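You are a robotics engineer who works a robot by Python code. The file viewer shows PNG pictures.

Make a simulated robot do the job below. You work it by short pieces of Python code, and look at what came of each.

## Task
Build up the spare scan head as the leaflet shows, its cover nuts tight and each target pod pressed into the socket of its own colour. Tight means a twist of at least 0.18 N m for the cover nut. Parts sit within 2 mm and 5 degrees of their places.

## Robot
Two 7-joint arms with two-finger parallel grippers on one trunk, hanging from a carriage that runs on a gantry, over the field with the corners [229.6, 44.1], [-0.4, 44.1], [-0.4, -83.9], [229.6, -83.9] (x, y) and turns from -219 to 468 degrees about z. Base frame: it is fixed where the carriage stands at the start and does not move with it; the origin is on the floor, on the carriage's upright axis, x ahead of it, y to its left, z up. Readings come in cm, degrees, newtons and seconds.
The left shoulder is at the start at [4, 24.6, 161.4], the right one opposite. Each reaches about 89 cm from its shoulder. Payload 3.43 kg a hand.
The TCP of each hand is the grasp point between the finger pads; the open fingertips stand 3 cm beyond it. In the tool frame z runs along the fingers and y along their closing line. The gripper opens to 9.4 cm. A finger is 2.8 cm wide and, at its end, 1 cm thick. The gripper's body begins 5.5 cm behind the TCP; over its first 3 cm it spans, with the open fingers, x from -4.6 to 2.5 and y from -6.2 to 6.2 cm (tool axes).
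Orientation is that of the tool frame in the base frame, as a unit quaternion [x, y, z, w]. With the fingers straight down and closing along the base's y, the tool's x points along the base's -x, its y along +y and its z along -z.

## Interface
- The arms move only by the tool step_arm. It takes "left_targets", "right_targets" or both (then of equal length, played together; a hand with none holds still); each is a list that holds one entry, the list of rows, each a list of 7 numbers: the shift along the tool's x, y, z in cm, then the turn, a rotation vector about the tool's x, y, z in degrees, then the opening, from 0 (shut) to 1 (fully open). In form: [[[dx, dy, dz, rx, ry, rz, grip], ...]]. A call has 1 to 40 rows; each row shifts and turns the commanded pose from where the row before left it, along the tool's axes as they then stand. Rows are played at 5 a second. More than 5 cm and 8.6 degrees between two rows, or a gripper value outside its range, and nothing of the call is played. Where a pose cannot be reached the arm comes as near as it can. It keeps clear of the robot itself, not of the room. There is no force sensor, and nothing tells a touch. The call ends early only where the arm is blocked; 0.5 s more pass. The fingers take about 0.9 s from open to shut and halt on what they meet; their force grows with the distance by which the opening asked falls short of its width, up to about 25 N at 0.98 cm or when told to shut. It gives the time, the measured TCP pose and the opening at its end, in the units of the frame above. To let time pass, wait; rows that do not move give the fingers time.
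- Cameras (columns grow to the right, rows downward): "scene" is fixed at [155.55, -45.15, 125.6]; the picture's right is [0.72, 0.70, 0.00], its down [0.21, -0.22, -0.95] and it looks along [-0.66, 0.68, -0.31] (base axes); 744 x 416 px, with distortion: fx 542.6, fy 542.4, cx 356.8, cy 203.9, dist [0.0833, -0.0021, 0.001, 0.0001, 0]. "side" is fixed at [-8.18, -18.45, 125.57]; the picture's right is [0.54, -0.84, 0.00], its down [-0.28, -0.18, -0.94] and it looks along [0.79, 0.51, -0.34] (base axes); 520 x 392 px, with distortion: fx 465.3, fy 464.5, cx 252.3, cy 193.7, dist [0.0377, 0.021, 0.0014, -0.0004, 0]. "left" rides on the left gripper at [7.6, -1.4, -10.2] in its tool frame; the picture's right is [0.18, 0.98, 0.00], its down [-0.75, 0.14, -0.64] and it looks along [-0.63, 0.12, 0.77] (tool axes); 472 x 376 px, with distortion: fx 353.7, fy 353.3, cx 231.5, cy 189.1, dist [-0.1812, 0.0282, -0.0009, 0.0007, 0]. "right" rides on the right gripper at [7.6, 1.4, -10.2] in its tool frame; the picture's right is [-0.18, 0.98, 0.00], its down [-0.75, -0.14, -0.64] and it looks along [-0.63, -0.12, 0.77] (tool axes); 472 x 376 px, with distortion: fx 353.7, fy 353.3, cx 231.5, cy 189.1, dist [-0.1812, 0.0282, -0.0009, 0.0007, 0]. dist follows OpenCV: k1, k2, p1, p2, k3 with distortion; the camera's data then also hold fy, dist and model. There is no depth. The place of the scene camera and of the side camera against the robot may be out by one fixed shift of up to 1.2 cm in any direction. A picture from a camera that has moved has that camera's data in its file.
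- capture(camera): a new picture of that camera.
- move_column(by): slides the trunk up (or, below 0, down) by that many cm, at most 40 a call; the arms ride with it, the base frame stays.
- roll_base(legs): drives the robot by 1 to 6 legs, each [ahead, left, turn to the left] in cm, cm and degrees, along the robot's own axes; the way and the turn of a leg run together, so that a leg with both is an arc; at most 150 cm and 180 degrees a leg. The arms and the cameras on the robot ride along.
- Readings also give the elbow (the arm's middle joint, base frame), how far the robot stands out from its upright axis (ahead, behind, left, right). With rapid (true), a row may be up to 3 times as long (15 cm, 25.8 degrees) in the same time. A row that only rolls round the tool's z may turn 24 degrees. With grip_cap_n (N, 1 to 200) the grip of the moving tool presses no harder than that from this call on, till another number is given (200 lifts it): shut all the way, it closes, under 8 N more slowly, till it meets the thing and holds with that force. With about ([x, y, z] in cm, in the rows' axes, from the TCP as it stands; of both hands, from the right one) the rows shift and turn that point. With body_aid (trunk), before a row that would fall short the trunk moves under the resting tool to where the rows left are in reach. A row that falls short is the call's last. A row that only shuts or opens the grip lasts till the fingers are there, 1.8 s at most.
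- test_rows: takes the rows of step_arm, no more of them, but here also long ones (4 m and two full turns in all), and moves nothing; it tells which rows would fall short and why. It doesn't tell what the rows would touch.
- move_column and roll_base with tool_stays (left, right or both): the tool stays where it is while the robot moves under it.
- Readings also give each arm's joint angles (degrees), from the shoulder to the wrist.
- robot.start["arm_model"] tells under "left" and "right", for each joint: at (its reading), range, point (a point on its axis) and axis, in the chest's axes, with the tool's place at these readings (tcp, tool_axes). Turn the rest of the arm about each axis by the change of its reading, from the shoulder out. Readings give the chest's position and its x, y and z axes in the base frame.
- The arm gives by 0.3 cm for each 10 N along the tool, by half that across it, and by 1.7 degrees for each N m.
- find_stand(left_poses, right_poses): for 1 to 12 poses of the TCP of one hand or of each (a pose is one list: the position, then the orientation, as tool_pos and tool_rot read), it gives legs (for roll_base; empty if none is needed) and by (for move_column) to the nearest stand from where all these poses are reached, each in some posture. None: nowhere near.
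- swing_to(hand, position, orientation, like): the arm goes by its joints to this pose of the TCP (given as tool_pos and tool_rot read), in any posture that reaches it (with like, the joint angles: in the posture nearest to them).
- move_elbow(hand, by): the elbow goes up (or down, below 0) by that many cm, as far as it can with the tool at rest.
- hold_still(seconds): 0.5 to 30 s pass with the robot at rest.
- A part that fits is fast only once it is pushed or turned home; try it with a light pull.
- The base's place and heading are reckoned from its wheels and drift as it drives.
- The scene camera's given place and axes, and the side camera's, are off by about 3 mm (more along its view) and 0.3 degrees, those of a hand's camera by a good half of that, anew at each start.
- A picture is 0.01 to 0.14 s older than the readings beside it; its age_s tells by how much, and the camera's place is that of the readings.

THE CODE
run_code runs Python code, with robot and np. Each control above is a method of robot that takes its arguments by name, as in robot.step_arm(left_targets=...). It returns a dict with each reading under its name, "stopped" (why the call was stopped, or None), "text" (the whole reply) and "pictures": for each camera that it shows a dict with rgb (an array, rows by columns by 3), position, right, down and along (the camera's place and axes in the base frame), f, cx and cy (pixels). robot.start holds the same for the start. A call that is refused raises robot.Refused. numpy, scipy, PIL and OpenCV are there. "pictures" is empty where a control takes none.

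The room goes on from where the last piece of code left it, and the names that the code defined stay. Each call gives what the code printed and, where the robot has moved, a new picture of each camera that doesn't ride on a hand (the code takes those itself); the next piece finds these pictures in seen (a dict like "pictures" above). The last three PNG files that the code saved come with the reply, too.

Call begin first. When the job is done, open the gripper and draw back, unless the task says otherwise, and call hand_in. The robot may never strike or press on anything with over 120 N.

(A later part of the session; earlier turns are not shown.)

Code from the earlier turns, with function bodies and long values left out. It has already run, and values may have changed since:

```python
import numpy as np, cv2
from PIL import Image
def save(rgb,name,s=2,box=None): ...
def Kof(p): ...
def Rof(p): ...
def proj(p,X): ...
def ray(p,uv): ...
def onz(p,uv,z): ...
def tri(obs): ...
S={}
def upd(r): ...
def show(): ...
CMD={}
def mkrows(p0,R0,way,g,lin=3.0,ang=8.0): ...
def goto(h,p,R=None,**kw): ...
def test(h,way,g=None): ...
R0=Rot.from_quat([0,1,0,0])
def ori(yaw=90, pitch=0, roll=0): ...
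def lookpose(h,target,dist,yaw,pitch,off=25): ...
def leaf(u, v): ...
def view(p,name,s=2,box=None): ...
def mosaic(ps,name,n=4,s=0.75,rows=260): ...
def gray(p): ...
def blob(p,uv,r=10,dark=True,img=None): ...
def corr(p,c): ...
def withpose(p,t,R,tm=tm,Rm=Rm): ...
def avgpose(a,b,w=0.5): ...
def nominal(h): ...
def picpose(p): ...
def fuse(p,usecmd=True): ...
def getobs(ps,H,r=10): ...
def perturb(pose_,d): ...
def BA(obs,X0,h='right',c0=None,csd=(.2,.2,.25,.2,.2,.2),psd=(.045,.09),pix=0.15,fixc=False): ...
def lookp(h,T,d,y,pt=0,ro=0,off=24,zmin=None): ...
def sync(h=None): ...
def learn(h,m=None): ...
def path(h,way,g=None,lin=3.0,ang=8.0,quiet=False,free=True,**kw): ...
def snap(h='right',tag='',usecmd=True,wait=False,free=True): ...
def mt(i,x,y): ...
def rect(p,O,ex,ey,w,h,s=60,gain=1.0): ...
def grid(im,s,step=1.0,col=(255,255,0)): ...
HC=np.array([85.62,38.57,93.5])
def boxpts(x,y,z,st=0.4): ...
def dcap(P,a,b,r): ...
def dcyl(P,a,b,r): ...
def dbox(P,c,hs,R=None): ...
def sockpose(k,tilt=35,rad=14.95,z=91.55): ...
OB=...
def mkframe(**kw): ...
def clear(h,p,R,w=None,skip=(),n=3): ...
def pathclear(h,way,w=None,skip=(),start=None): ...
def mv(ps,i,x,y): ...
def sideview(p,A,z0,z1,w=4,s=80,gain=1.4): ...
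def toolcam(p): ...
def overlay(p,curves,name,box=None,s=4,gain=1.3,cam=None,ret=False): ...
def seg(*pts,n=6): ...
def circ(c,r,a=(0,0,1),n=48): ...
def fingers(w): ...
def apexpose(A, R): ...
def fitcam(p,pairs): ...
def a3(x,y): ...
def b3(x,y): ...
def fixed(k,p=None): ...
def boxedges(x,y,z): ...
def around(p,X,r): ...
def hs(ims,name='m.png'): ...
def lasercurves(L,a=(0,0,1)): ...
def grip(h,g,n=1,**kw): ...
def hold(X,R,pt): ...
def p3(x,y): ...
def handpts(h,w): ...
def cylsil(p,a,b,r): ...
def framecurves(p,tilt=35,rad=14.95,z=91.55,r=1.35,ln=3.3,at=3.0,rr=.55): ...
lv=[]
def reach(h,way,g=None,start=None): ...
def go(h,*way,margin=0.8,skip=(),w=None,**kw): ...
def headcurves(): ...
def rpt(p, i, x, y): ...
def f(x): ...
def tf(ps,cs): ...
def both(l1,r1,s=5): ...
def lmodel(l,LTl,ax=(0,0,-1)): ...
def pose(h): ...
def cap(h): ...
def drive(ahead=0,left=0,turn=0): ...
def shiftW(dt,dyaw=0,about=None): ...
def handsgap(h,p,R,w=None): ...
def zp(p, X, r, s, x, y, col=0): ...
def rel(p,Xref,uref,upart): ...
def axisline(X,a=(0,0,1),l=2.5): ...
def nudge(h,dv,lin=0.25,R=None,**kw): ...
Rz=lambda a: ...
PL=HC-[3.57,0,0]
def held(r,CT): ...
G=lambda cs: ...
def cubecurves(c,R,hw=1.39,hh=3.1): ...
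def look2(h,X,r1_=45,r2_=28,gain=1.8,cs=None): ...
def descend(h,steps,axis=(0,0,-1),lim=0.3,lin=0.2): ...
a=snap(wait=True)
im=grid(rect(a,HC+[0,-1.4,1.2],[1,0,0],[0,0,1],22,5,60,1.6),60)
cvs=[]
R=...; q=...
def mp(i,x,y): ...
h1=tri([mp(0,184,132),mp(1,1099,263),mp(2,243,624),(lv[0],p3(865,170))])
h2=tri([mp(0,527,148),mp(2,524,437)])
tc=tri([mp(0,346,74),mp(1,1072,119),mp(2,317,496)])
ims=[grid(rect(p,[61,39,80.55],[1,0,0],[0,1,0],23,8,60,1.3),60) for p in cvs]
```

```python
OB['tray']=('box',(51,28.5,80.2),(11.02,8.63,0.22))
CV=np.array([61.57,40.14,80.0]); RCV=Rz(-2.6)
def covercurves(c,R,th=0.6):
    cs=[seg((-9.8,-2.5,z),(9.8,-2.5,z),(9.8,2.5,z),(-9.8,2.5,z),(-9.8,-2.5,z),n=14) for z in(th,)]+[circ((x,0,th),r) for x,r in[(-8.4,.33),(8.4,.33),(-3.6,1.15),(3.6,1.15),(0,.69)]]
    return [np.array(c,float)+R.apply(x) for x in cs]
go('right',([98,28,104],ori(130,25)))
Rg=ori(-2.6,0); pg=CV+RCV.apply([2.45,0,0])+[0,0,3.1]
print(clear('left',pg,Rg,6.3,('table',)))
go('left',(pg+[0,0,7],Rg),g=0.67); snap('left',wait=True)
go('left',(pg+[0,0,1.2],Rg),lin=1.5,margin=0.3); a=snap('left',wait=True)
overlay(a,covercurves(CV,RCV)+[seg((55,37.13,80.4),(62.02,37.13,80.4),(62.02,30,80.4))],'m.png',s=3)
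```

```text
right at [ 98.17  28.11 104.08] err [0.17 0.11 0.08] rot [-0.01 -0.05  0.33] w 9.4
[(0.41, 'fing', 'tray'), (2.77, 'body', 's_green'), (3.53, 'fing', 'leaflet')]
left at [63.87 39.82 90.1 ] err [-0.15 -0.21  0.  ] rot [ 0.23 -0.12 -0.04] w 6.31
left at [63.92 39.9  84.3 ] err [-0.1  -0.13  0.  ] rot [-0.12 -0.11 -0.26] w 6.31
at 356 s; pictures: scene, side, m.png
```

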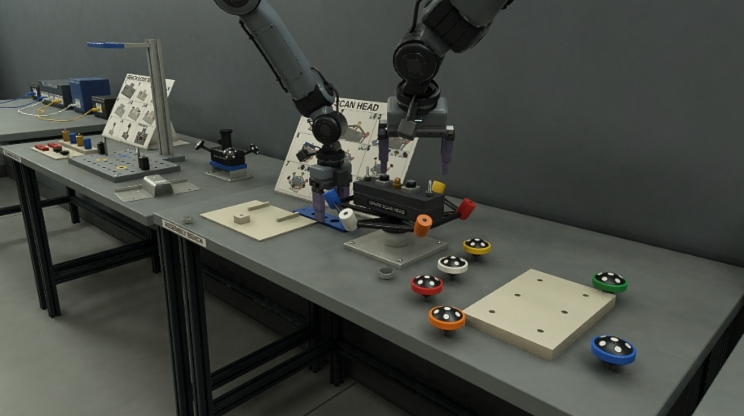

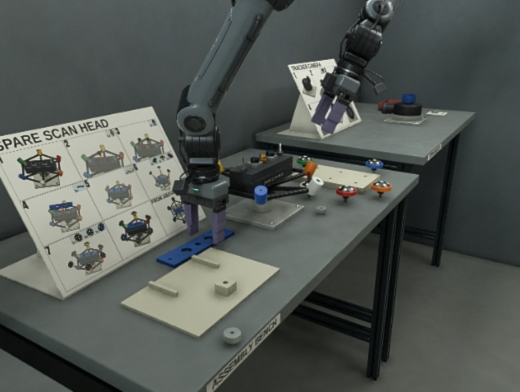

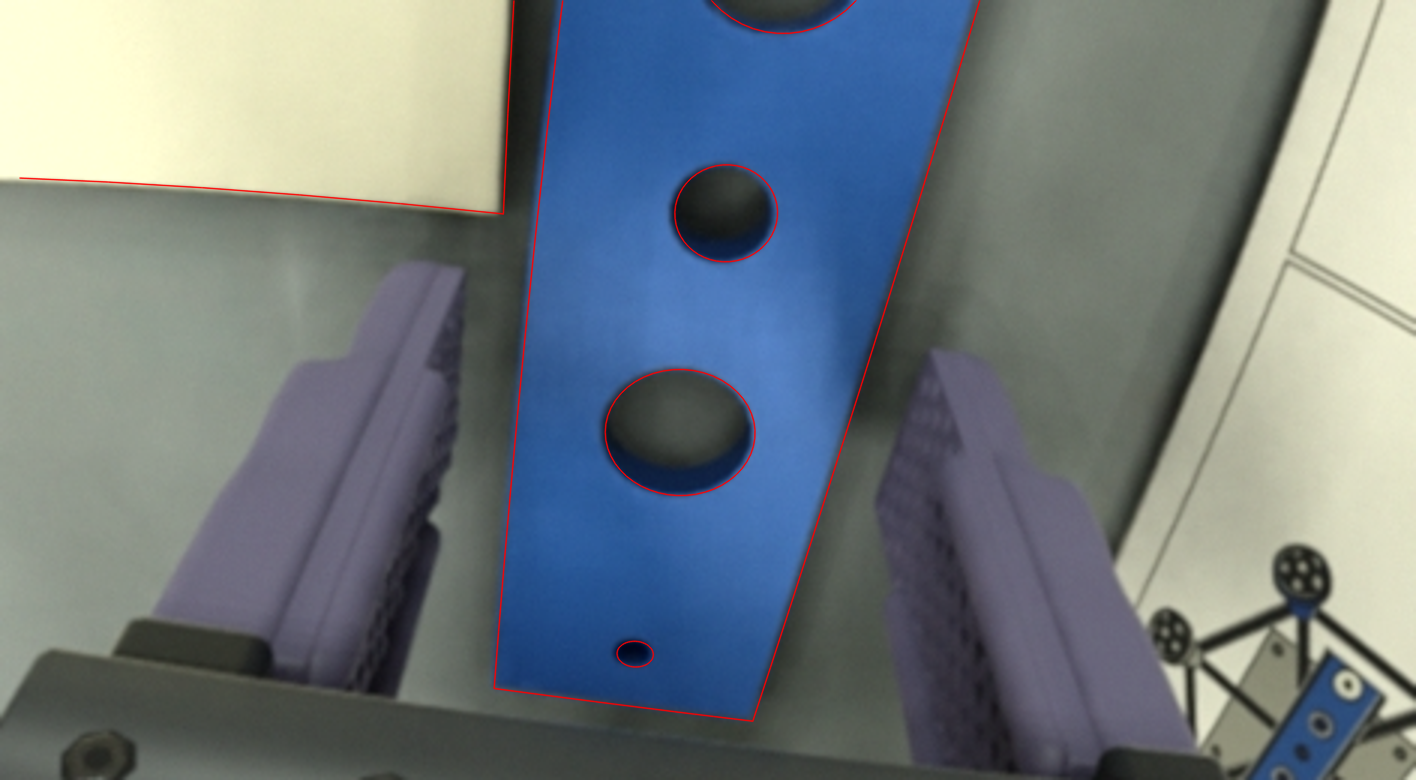

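```python
go('left',(pg+[0.05,0.08,-0.02],Rg),lin=0.5,margin=0.2,skip=('table',)); a=snap('left',wait=True)
grip('left',0.0,2,grip_cap_n=7); grip('left',0.0,1,grip_cap_n=20); b=snap('left',free=False)
nudge('left',[0,0,1.0],lin=0.4); c=snap('left',free=False); upd(robot.hold_still(seconds=4)); e=snap('left',free=False)
print(S['left_gripper_width'])
VT=b['fused'][1].inv().apply(CV-b['fused'][0]); RVT=b['fused'][1].inv()*RCV; print(VT,np.degrees((RVT*R0.inv()).as_rotvec()))
VT=np.array([2.45,0,3.08]); RVT=R0
hs([overlay(q,covercurves(VT,RVT),None,(140,0,350,260),2.2,cam=toolcam(q),ret=True) for q in (b,c,e)])
```

```text
left at [63.99 40.   83.27] err [-0.08 -0.11  0.19] rot [-0.23  0.12  0.08] w 6.31
left width 5.01 [-0.07 -0.08  0.1 ]
left width 4.99 [-0.07 -0.08  0.1 ]
left at [63.96 40.06 84.09] err [-0.12 -0.02 -0.07] rot [-0.18 -0.03  0.16] w 4.99
4.99
[2.54 0.03 3.35] [-0.13 -0.12  0.13]
at 365 s; pictures: scene, side, m.png
```

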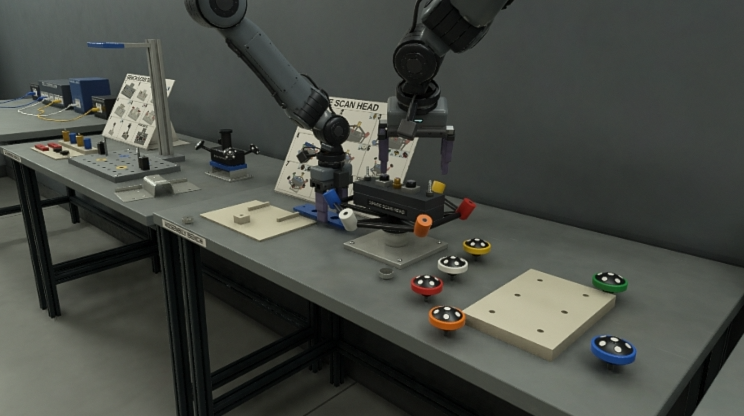

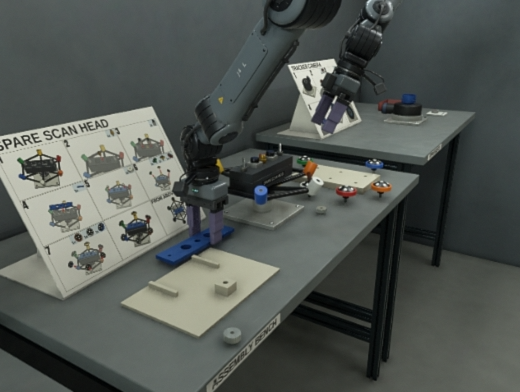

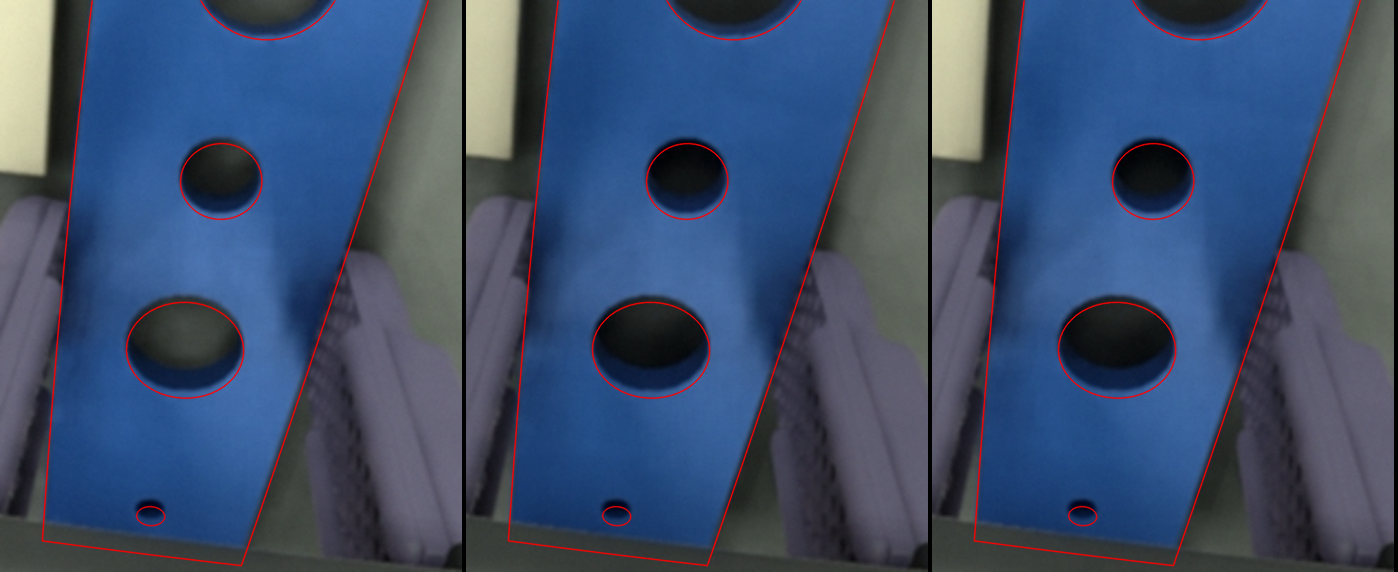

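```python
VT=np.array([2.5,0,3.15]); Ri=ori(0,0)
qa,Ra=lookp('right',HC+[8.4,0,3],24,180,42,0,26); print(qa)
go('right',([106,32,104],ori(160,35)),(qa,Ra),ang=7)
go('left',([63,39.8,90],Ri),([63,39.5,102],Ri),lin=1.2,margin=0.1)
go('left',(hold(HC+[0,0,5.3],Ri,VT),Ri),lin=1.3); snap('left',wait=True)
go('left',(hold(HC+[0,0,3.7],Ri,VT),Ri),lin=0.6); l1=snap('left',wait=True); ra=snap('right',wait=True)
def studcurves(): return [c for sx in(-8.4,8.4) for c in (circ(HC+[sx,0,1.0],.75),circ(HC+[sx,0,2.8],.28),seg(HC+[sx,0,1],HC+[sx,0,5]))]
cov=lambda l: tf(l['fused'],covercurves(VT,RVT))
overlay(ra,cov(l1)+G(studcurves()),'m.png',around(ra,HC+[8.4,0,3],70),6,gain=1.5)
overlay(l1,cov(l1)+G(studcurves()+headcurves()[2:]+[HC+seg((-9.8,y,0),(9.8,y,0),n=20) for y in(-2.9,2.9)]),'m2.png',(100,0,380,260),3.5,gain=1.5)
```

```text
[103.67  38.03 103.12]
right at [103.69  37.96 103.23] err [ 0.02 -0.07  0.11] rot [ 0.17  0.05 -0.19] w 9.4
left at [ 63.    39.5  101.86] err [ 0.    0.   -0.14] rot [-0.11 -0.34 -0.23] w 4.99
left at [ 88.1   38.66 101.75] err [-0.02  0.09 -0.2 ] rot [ 0.11 -0.11 -0.34] w 4.99
left at [ 88.    38.71 100.23] err [-0.12  0.14 -0.12] rot [ 0.   -0.11  0.23] w 4.99
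at 379 s; pictures: scene, side, m.png, m2.png
```

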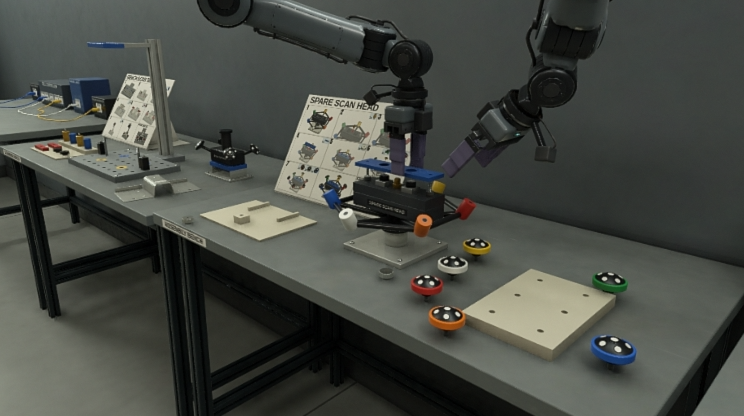

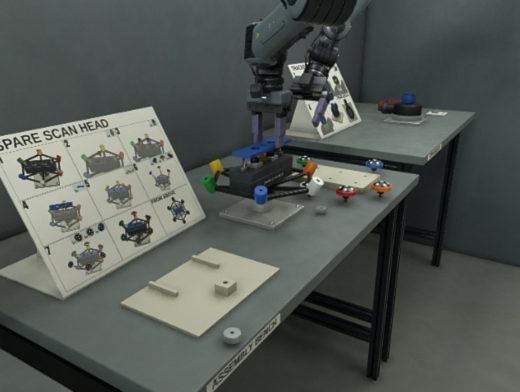

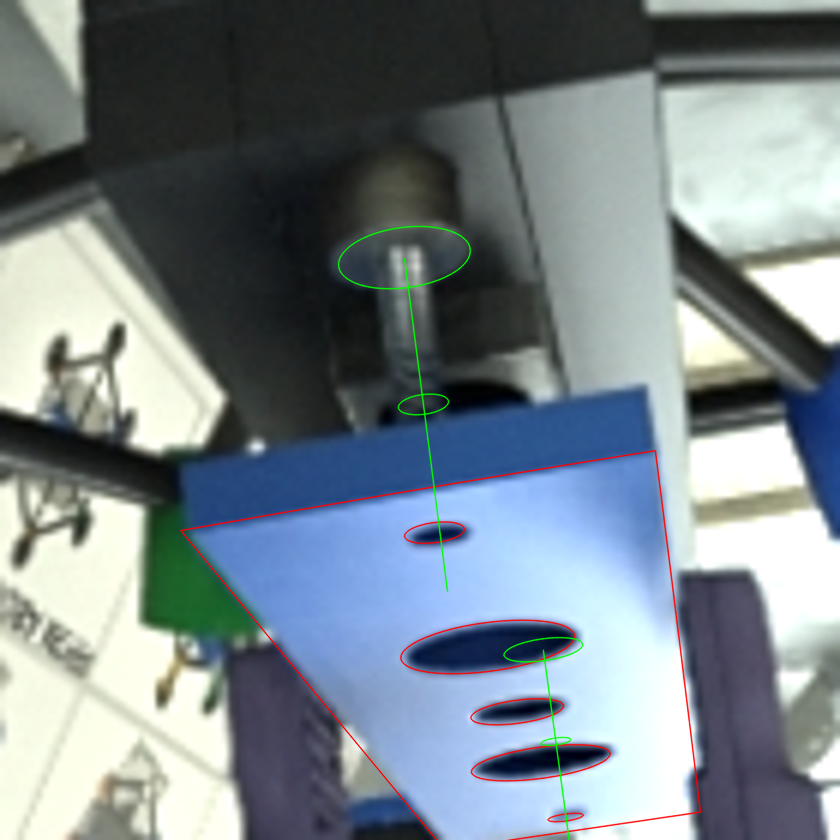

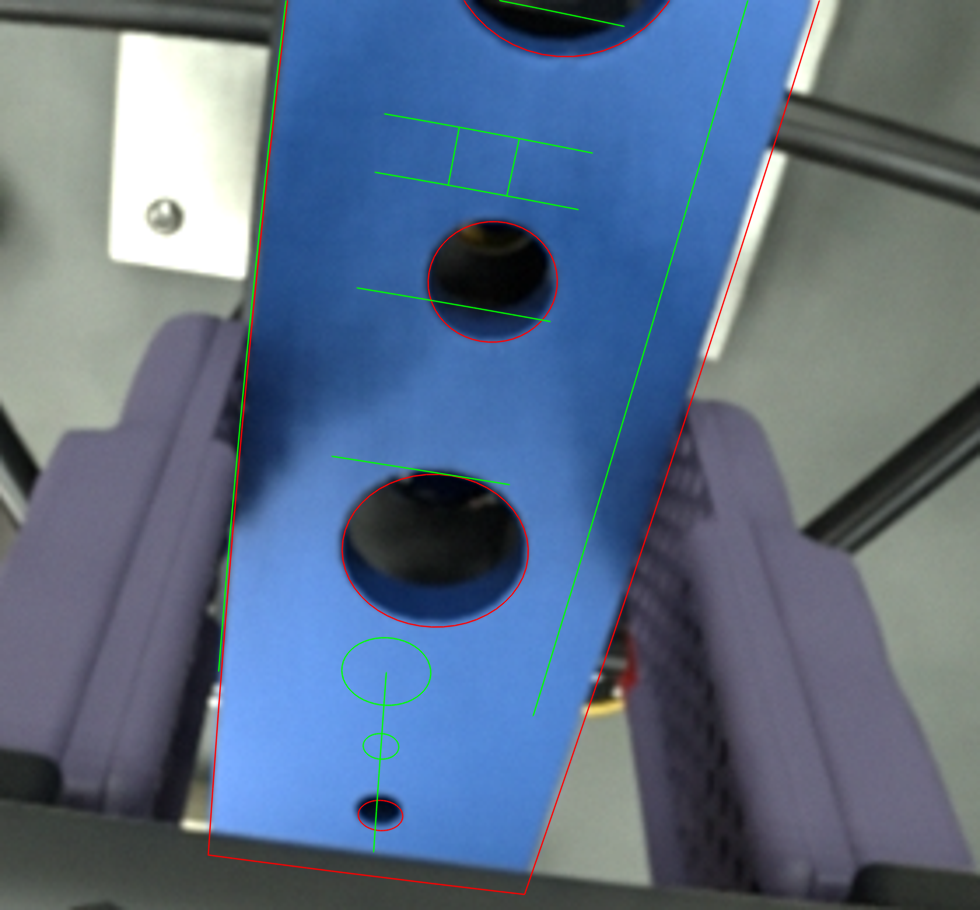

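```python
qb,Rb=lookp('right',HC+[0,0,2.5],29,100,52,0,21); qc,Rc=lookp('right',HC+[0,-1,2.5],30,100,22,0,21)
print(qb,qc,handsgap('right',qb,Rb),handsgap('right',qc,Rc))
go('right',([100,27,103],ori(140,45)),(qb,Rb),ang=7); rb=snap(wait=True)
go('right',(qc,Rc),ang=7); rc=snap(wait=True)
body=[HC+seg((-9.8,2.9,0),(-9.8,-2.9,0),(9.8,-2.9,0),(9.8,2.9,0),n=20)]
A=[overlay(q,cov(l1)+G(studcurves()+body),None,(60,0,412,130),4,gain=1.7,ret=True) for q in(rb,rc)]
Image.fromarray(np.vstack(A)).save('m.png')
```

```text
[ 87.7   23.8  104.33] [ 86.69  28.19 111.4 ] 5.165870036763603 0.9844135860787045
right at [ 87.72  23.57 104.15] err [ 0.02 -0.23 -0.18] rot [ 0.16 -0.14  0.13] w 9.4
right at [ 86.76  27.96 111.45] err [ 0.07 -0.23  0.05] rot [ 0.02 -0.07  0.15] w 9.4
at 384 s; pictures: scene, side, m.png
```

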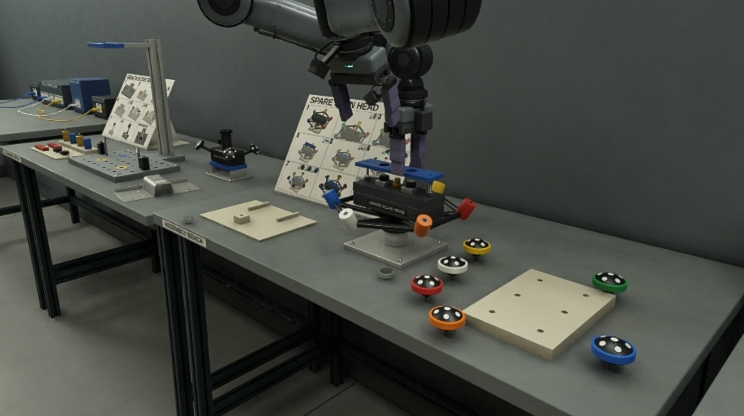

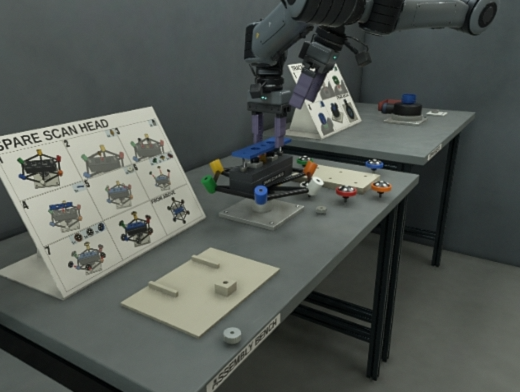

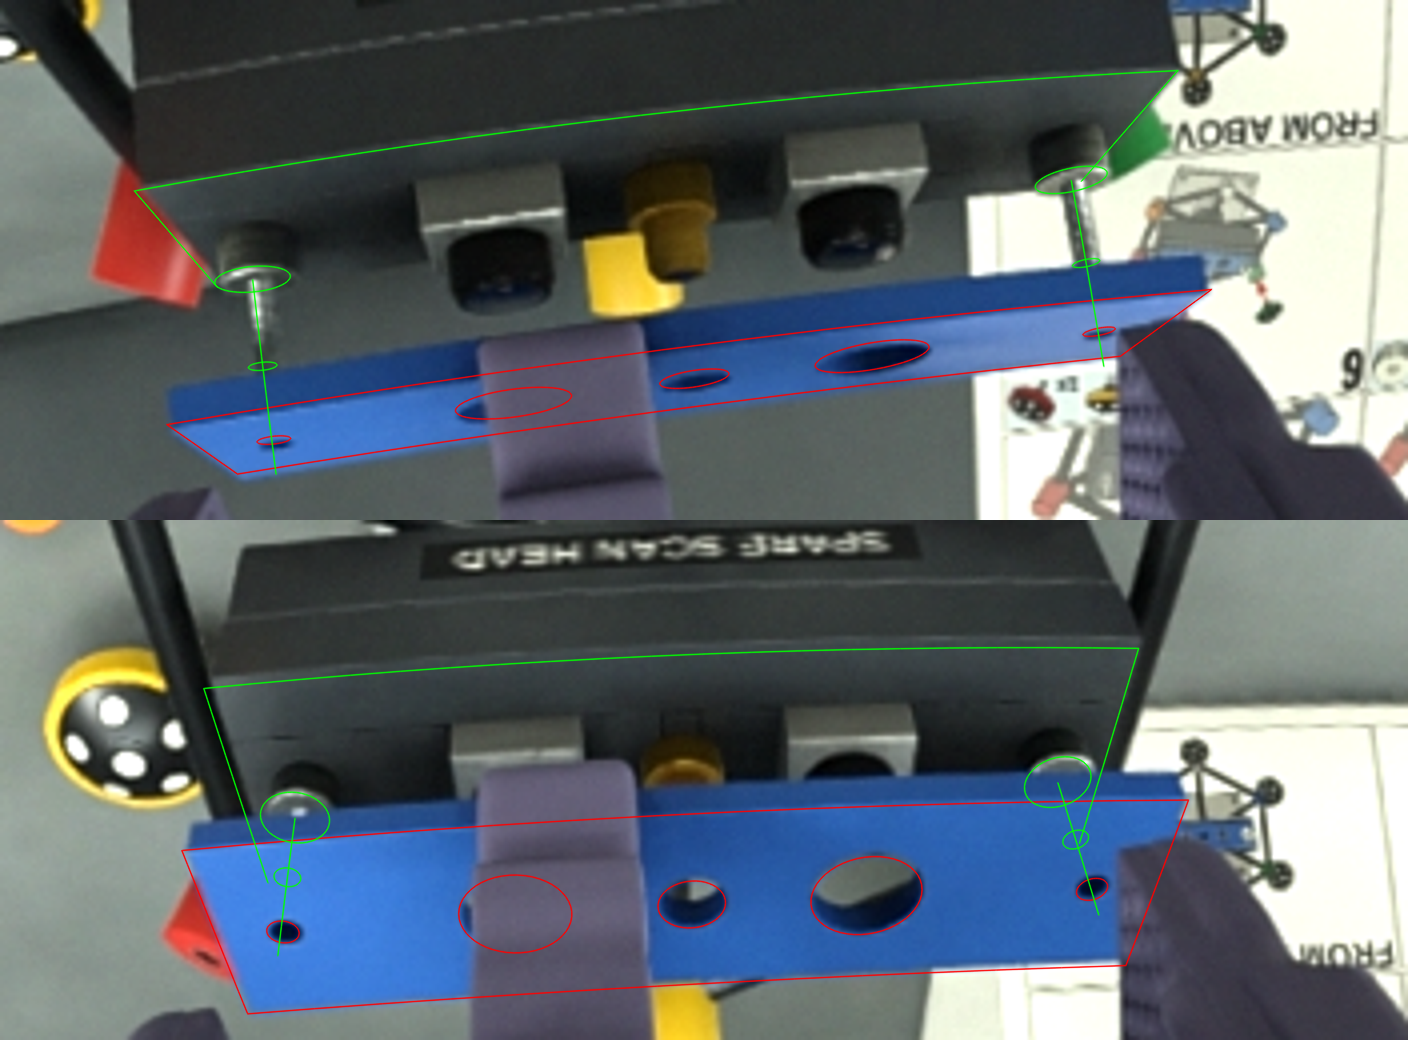

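```python
A=[]
for q in (rc,rb):
    A.append(np.hstack([overlay(q,cov(l1)+G(studcurves()+body),None,around(q,HC+[sx,-0.5,2.4],35),10,gain=2.0,ret=True) for sx in(8.4,-8.4)]))
Image.fromarray(np.vstack(A)).save('m.png')
overlay(ra,cov(l1)+G(studcurves()+body),'m2.png',around(ra,HC+[8.4,0,2.2],45),10,gain=2.0)
print(cov(l1)[1].mean(0)-HC,cov(l1)[2].mean(0)-HC)
```

```text
[-8.43  0.01  4.26] [8.37 0.06 4.3 ]
at 384 s; pictures: m.png, m2.png
```

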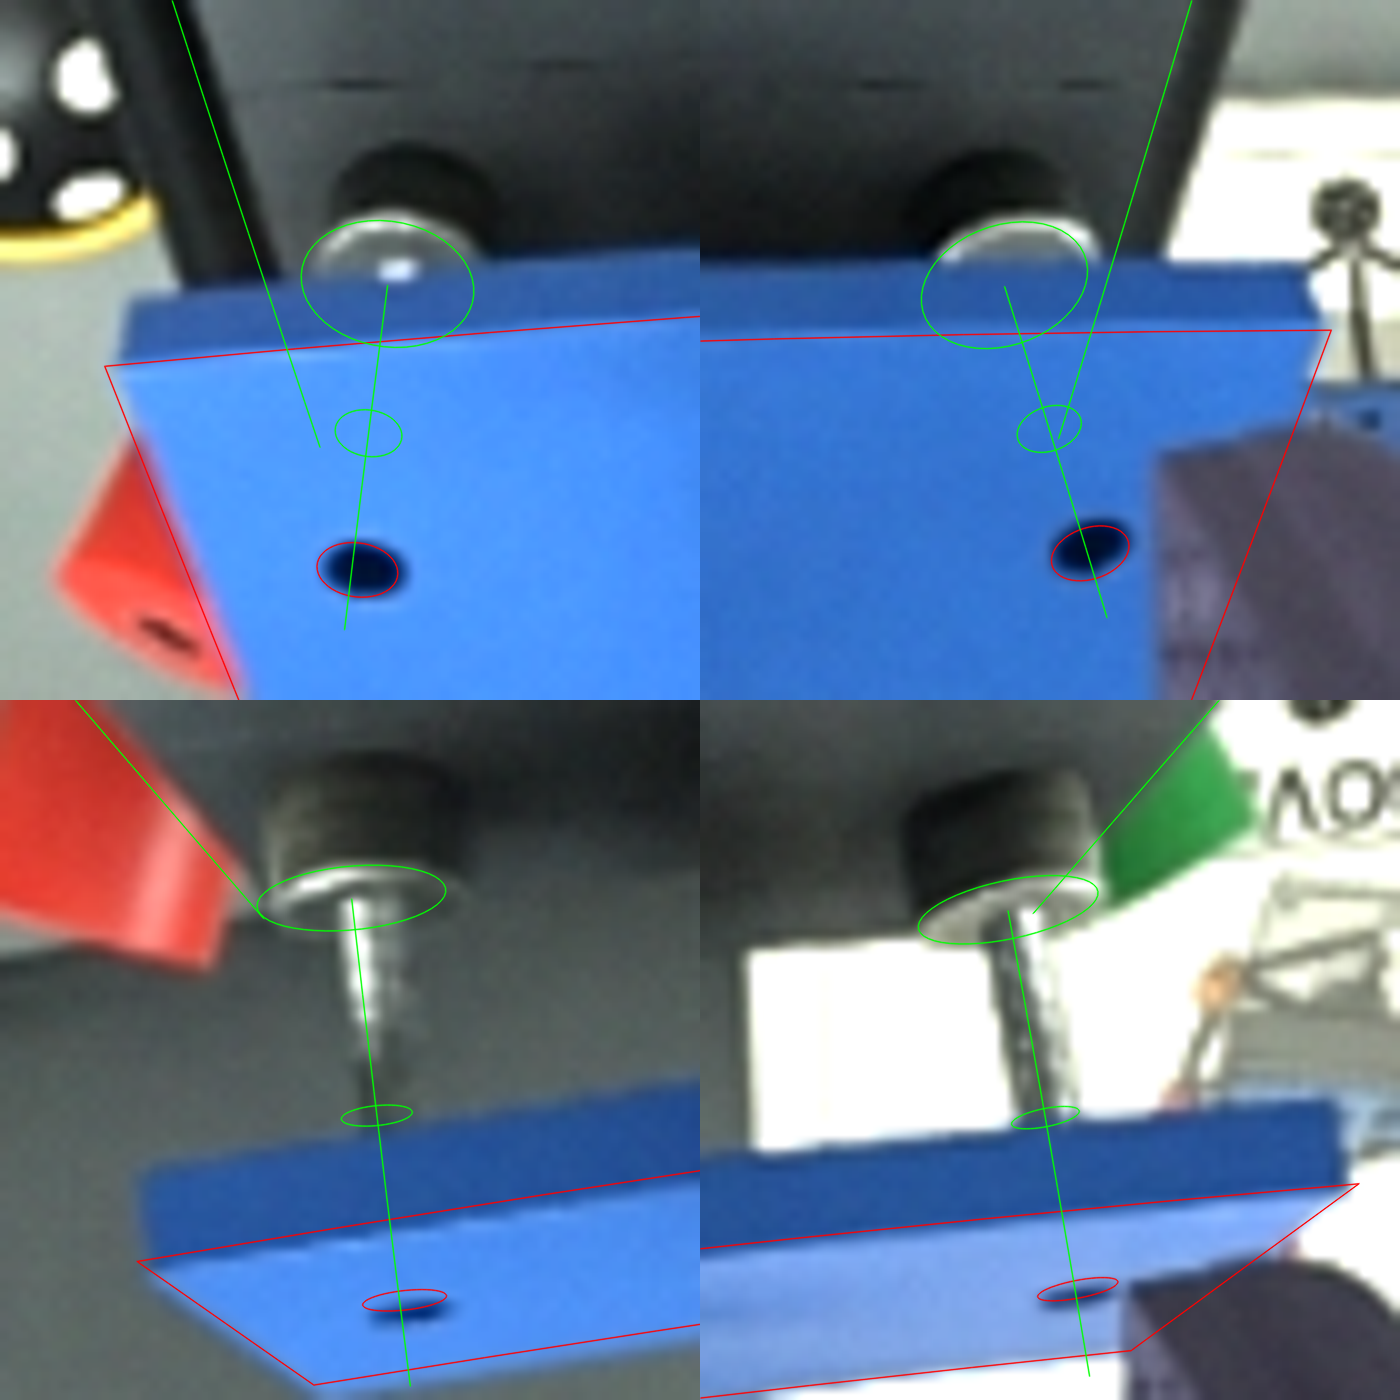

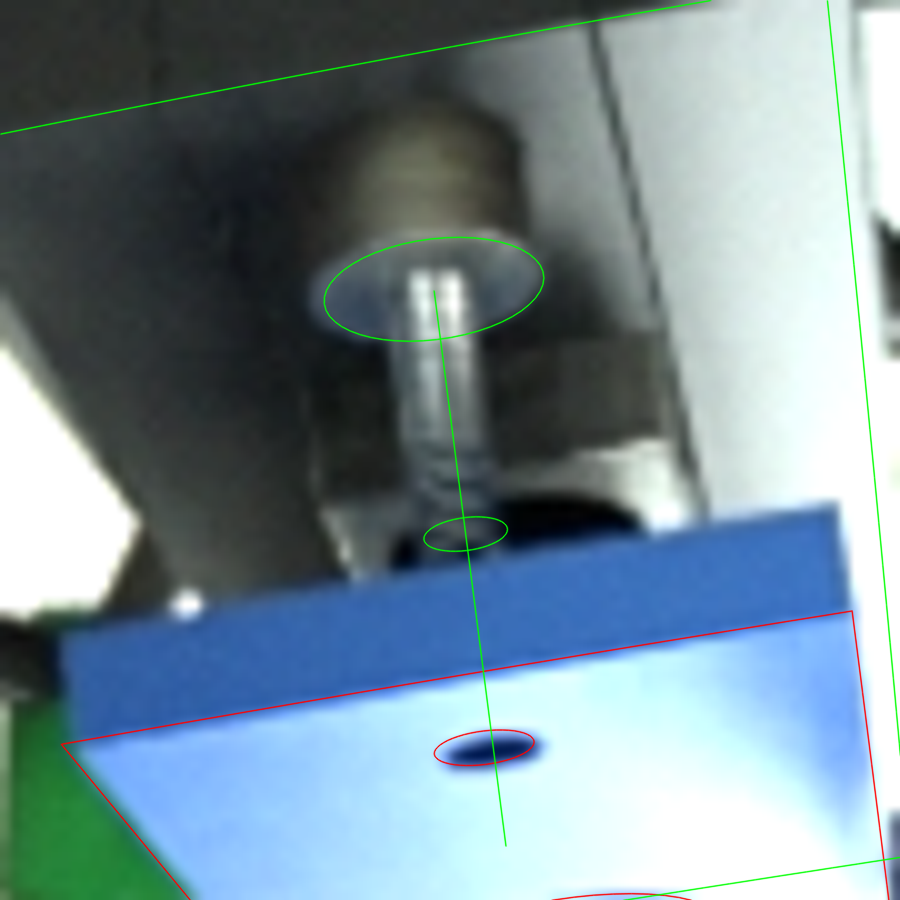

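```python
go('right',(qb,Rb),ang=7)
cc=CMD['left'][0]+CMD['left'][1].apply(VT); Rn=Rz(-0.12)*CMD['left'][1]
path('left',[(cc+[0,0.06,-0.45]-Rn.apply(VT),Rn)],lin=0.2,free=False)
ps=[snap(wait=True)]
for dz in(0.35,0.3):
    descend('left',[dz],lin=0.12); ps.append(snap(free=False))
A=[overlay(q,[],None,(60,10,412,125),4,gain=1.7,ret=True) for q in ps]
Image.fromarray(np.vstack(A)).save('m.png')
```

```text
right at [ 87.62  23.82 104.27] err [-0.08  0.02 -0.06] rot [-0.15  0.05 -0.13] w 9.4
left at [87.99 38.66 99.97] err [-0.12  0.02  0.07] rot [ 0.   -0.07 -0.06] w 4.99
  z [88.11 38.59 99.65] lag 0.10 lat [-0.   -0.05  0.  ] w 4.99
  z [88.01 38.56 99.14] lag -0.11 lat [-0.1  -0.08  0.  ] w 4.99
at 389 s; pictures: scene, side, m.png
```

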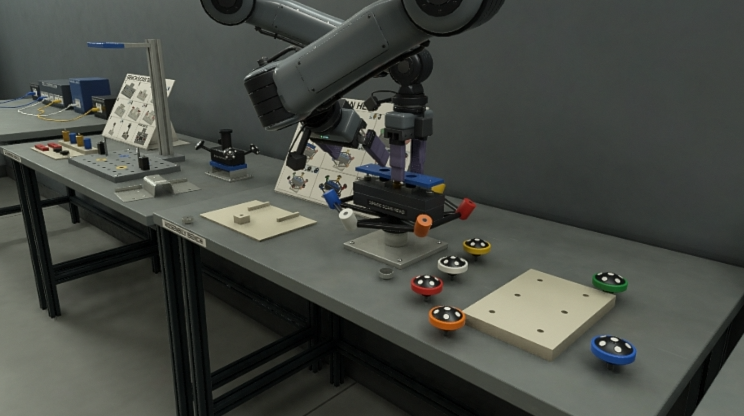

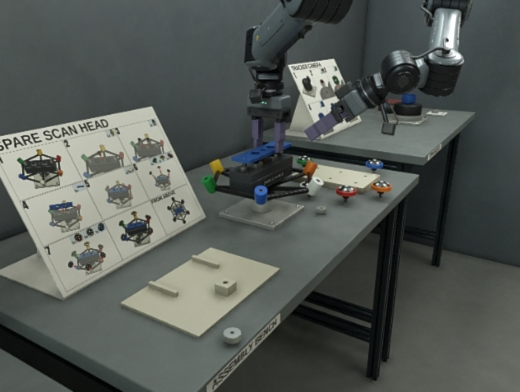

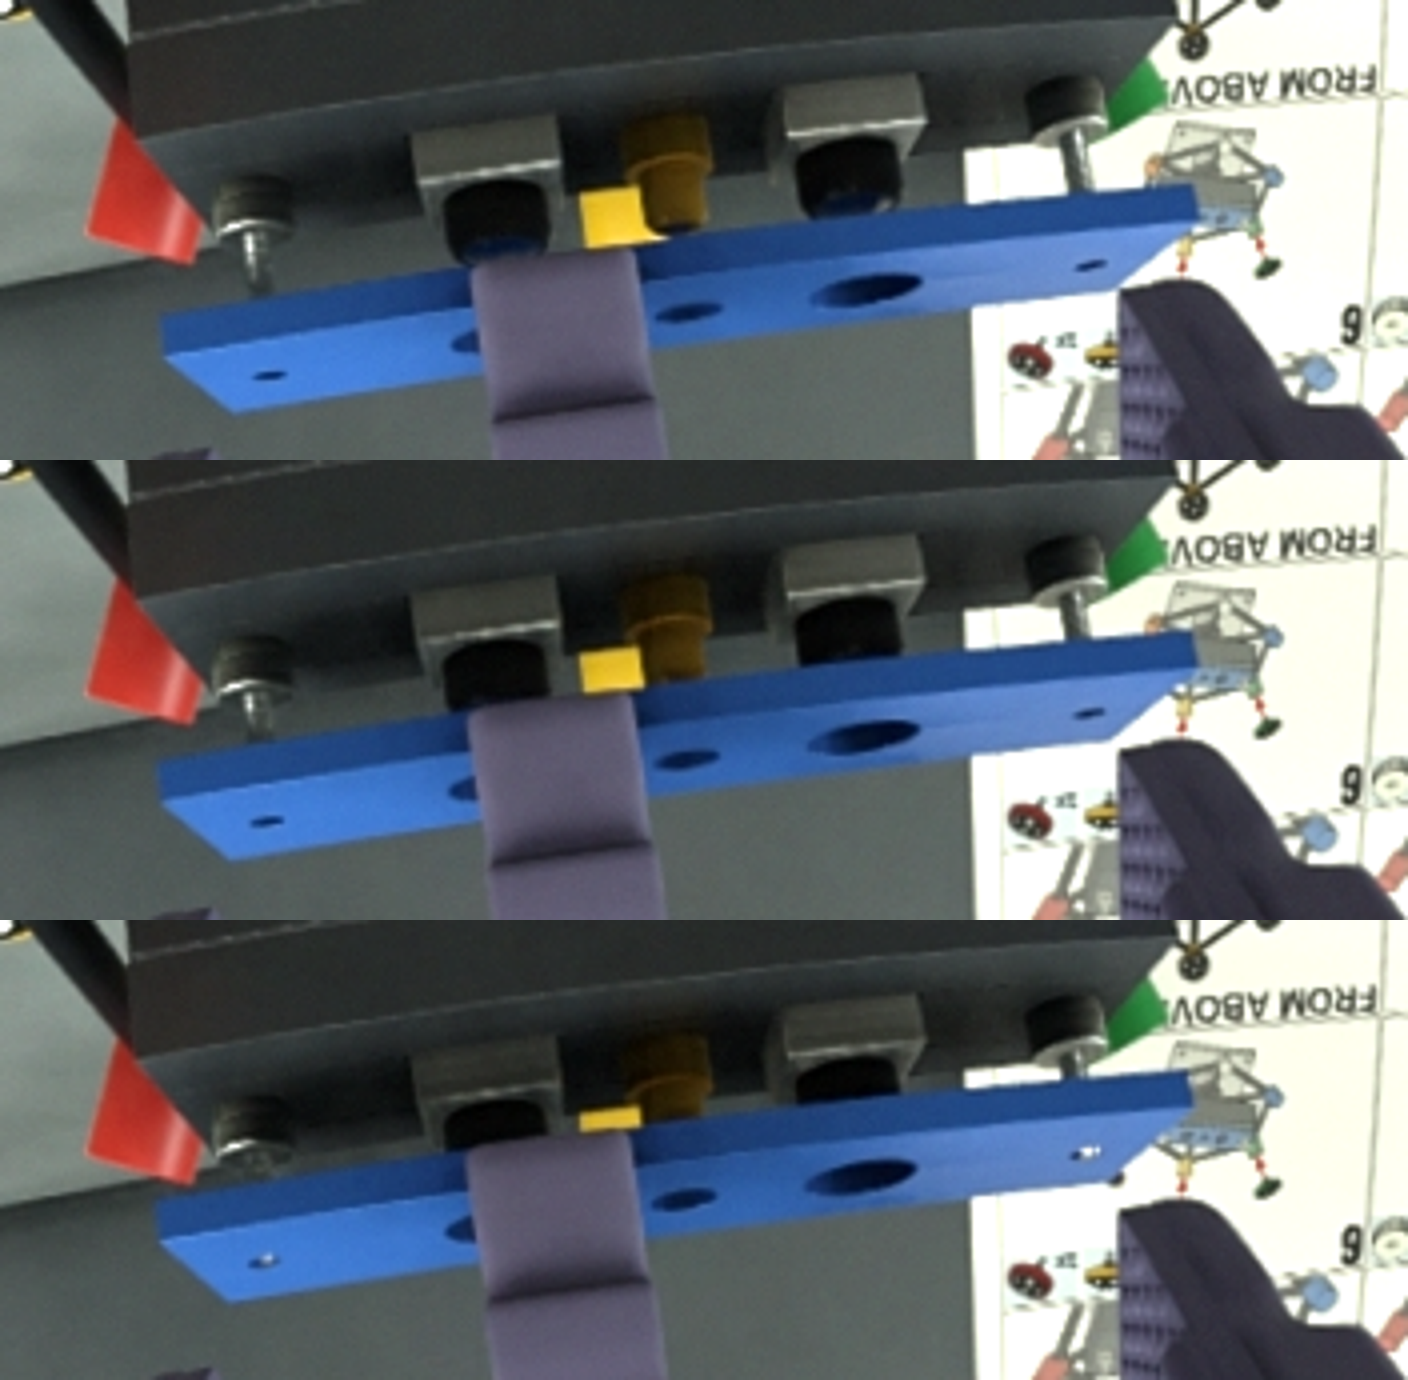

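```python
ps=[]
ok=descend('left',[0.35,0.35],lin=0.15,lim=0.25); ps.append(snap(free=False))
if ok: ok=descend('left',[0.3,0.3],lin=0.15,lim=0.25); ps.append(snap(free=False))
if ok: ok=descend('left',[0.25,0.2],lin=0.15,lim=0.25); ps.append(snap(free=False))
A=[overlay(q,[],None,(60,10,412,125),4,gain=1.7,ret=True) for q in ps]
Image.fromarray(np.vstack(A)).save('m.png')
```

```text
z [88.18 38.61 98.91] lag 0.01 lat [ 0.07 -0.03  0.  ] w 4.99
  z [88.22 38.7  98.43] lag -0.12 lat [0.11 0.06 0.  ] w 4.99
  z [88.08 38.57 98.28] lag 0.03 lat [-0.03 -0.07  0.  ] w 4.99
  z [88.08 38.64 97.89] lag -0.06 lat [-0.03 -0.    0.  ] w 4.99
  z [88.01 38.5  97.68] lag -0.02 lat [-0.1  -0.14  0.  ] w 4.99
  z [88.01 38.51 97.68] lag 0.18 lat [-0.1  -0.13  0.  ] w 4.99
at 393 s; pictures: scene, side, m.png
```

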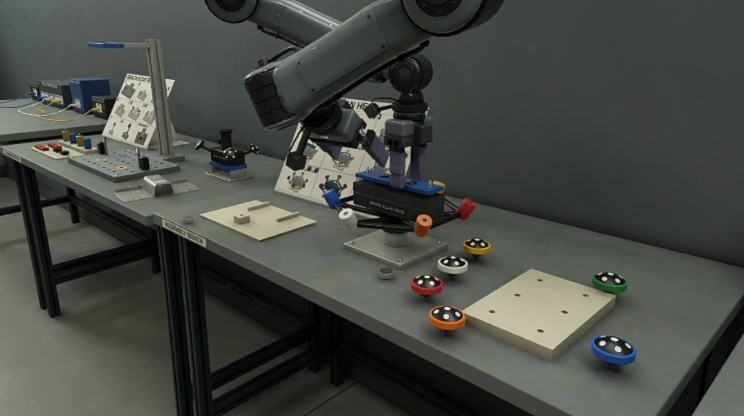

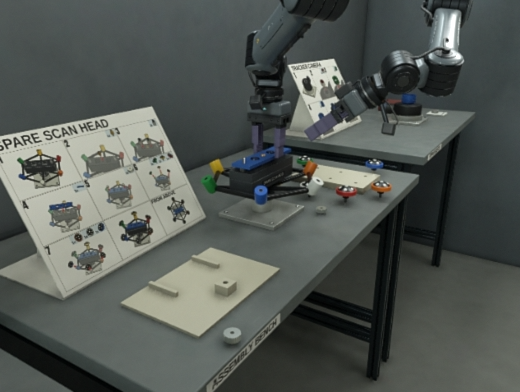

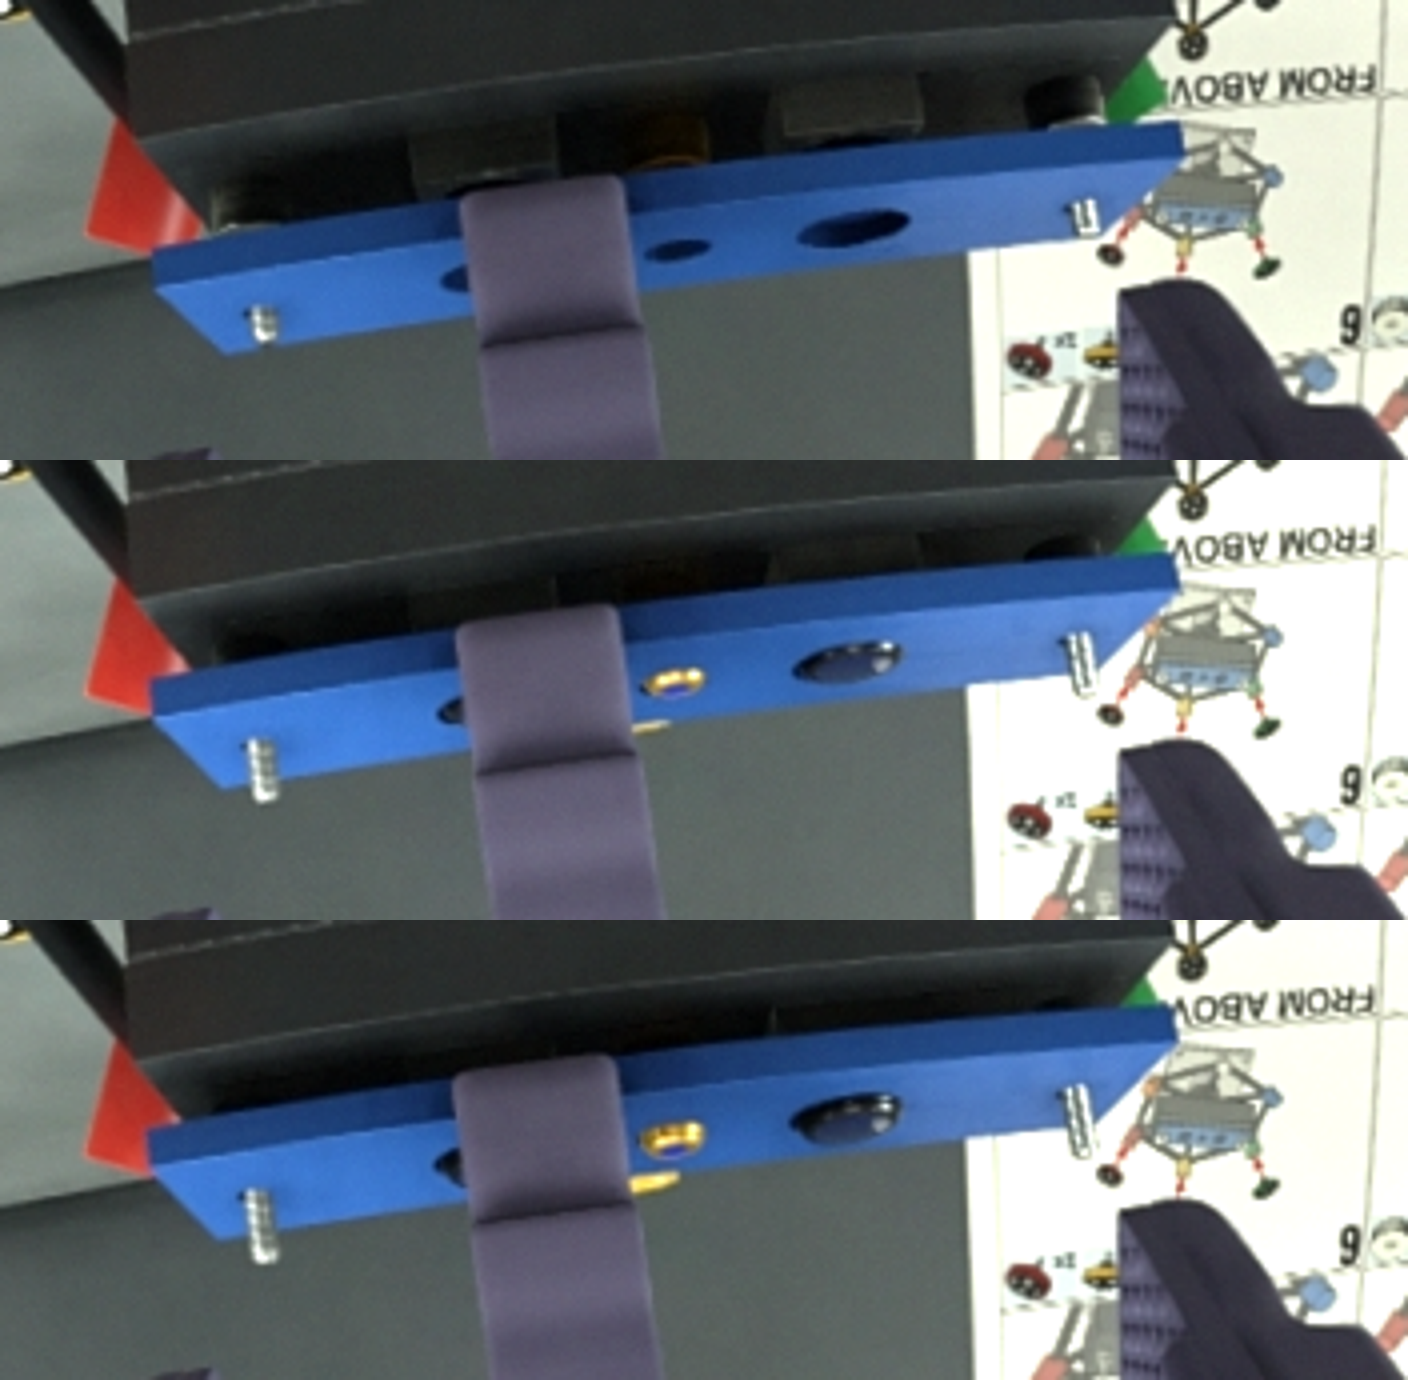

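```python
nudge('left',[0,0,0.12]); grip('left',0.7,3); nudge('left',[0,0,5],lin=1.2)
OB['cover']=('box',HC+[0,0,1.3],(9.8,2.5,0.3))
go('left',([68,33,104],ori(20,0)),g=1.0)
a=snap(wait=True)
overlay(a,covercurves(HC+[0,0,1.0],Rz(0)),'m2.png',(60,10,412,125),4,gain=1.7)
N=np.array([93.93,25.98,80.0])
nv=[]
go('right',([92,16,100],ori(105,45)))
for dd,y,pt,off in [(20,115,48,25),(21,130,20,24)]:
    q,R=lookp('right',N+[0,0,1],dd,y,pt,0,off); print(q,clear('right',q,R,9.4)); 
    try: go('right',(q,R),ang=7); nv.append(snap(wait=True))
    except Exception as e: print(e)
hs([sideview(p,N,79,83,5,120) for p in nv])
for y in range(60,200,15):
    print(y,[(pt,)+clear('right',hold(N+[0,0,0.3],ori(y,pt),[0,0,3])+[0,0,1.4*np.sin(np.radians(pt))],ori(y,pt),3.8,('nutA','table'),1)[0] for pt in (0,10,20,30)])
```

```text
left at [88.01 38.51 97.68] err [-0.1  -0.13  0.06] rot [-0.11  0.16 -0.18] w 4.99
left width 6.58 [0.1  0.07 0.01]
left at [ 88.14  38.77 102.52] err [ 0.03  0.13 -0.1 ] rot [-0.11  0.16 -0.18] w 6.58
left at [ 68.05  32.77 103.96] err [ 0.05 -0.23 -0.04] rot [ 0.02 -0.11 -0.08] w 9.36
right at [ 91.91  15.78 100.02] err [-0.09 -0.22  0.02] rot [0.28 0.16 0.  ] w 9.4
[96.48 20.15 85.78] [(0.88, 'fing', 'pod_red'), (2.63, 'fing', 'table'), (4.56, 'body', 'pod_red')]
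right at [96.45 19.9  85.63] err [-0.03 -0.25 -0.15] rot [ 0.04 -0.01 -0.06] w 9.4
[96.25 22.94 89.17] [(2.5, 'fing', 's_orange'), (2.81, 'fing', 'pod_red'), (3.93, 'fing', 'ring_white')]
too close (0.73, 'fing', 'pod_red')
60 [(0, -0.34, 'body', 'ring_white'), (10, -0.47, 'body', 'ring_white'), (20, -1.26, 'body', 's_white'), (30, -1.18, 'body', 's_white')]
75 [(0, -0.34, 'body', 'ring_white'), (10, -0.45, 'body', 'ring_white'), (20, -0.26, 'body', 'ring_white'), (30, -0.18, 'body', 's_white')]
90 [(0, -0.51, 'body', 's_orange'), (10, -0.3, 'body', 'ring_white'), (20, 0.48, 'body', 'ring_white'), (30, 0.79, 'body', 's_white')]
105 [(0, -1.02, 'body', 's_orange'), (10, -0.08, 'body', 's_orange'), (20, 1.17, 'body', 's_white'), (30, 2.13, 'body', 's_white')]
120 [(0, -1.06, 'body', 's_orange'), (10, -0.16, 'body', 's_orange'), (20, 0.52, 'body', 's_orange'), (30, 1.9, 'body', 's_orange')]
135 [(0, -1.0, 'body', 's_orange'), (10, -0.89, 'body', 's_orange'), (20, 0.29, 'body', 's_orange'), (30, 0.81, 'body', 's_orange')]
150 [(0, -0.9, 'body', 's_orange'), (10, -0.89, 'body', 's_orange'), (20, -0.9, 'body', 's_orange'), (30, 0.23, 'body', 's_orange')]
165 [(0, -1.16, 'body', 's_orange'), (10, -1.16, 'body', 's_orange'), (20, -1.17, 'body', 's_orange'), (30, -1.25, 'body', 's_orange')]
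180 [(0, -0.49, 'body', 'spoke_orange'), (10, -1.0, 'body', 's_orange'), (20, -0.74, 'body', 's_orange'), (30, -0.78, 'body', 's_orange')]
195 [(0, -0.34, 'body', 'ring_white'), (10, -0.57, 'body', 's_orange'), (20, -0.82, 'body', 's_orange'), (30, -1.23, 'body', 's_orange')]
at 402 s; pictures: scene, side, m2.png, m.png
```

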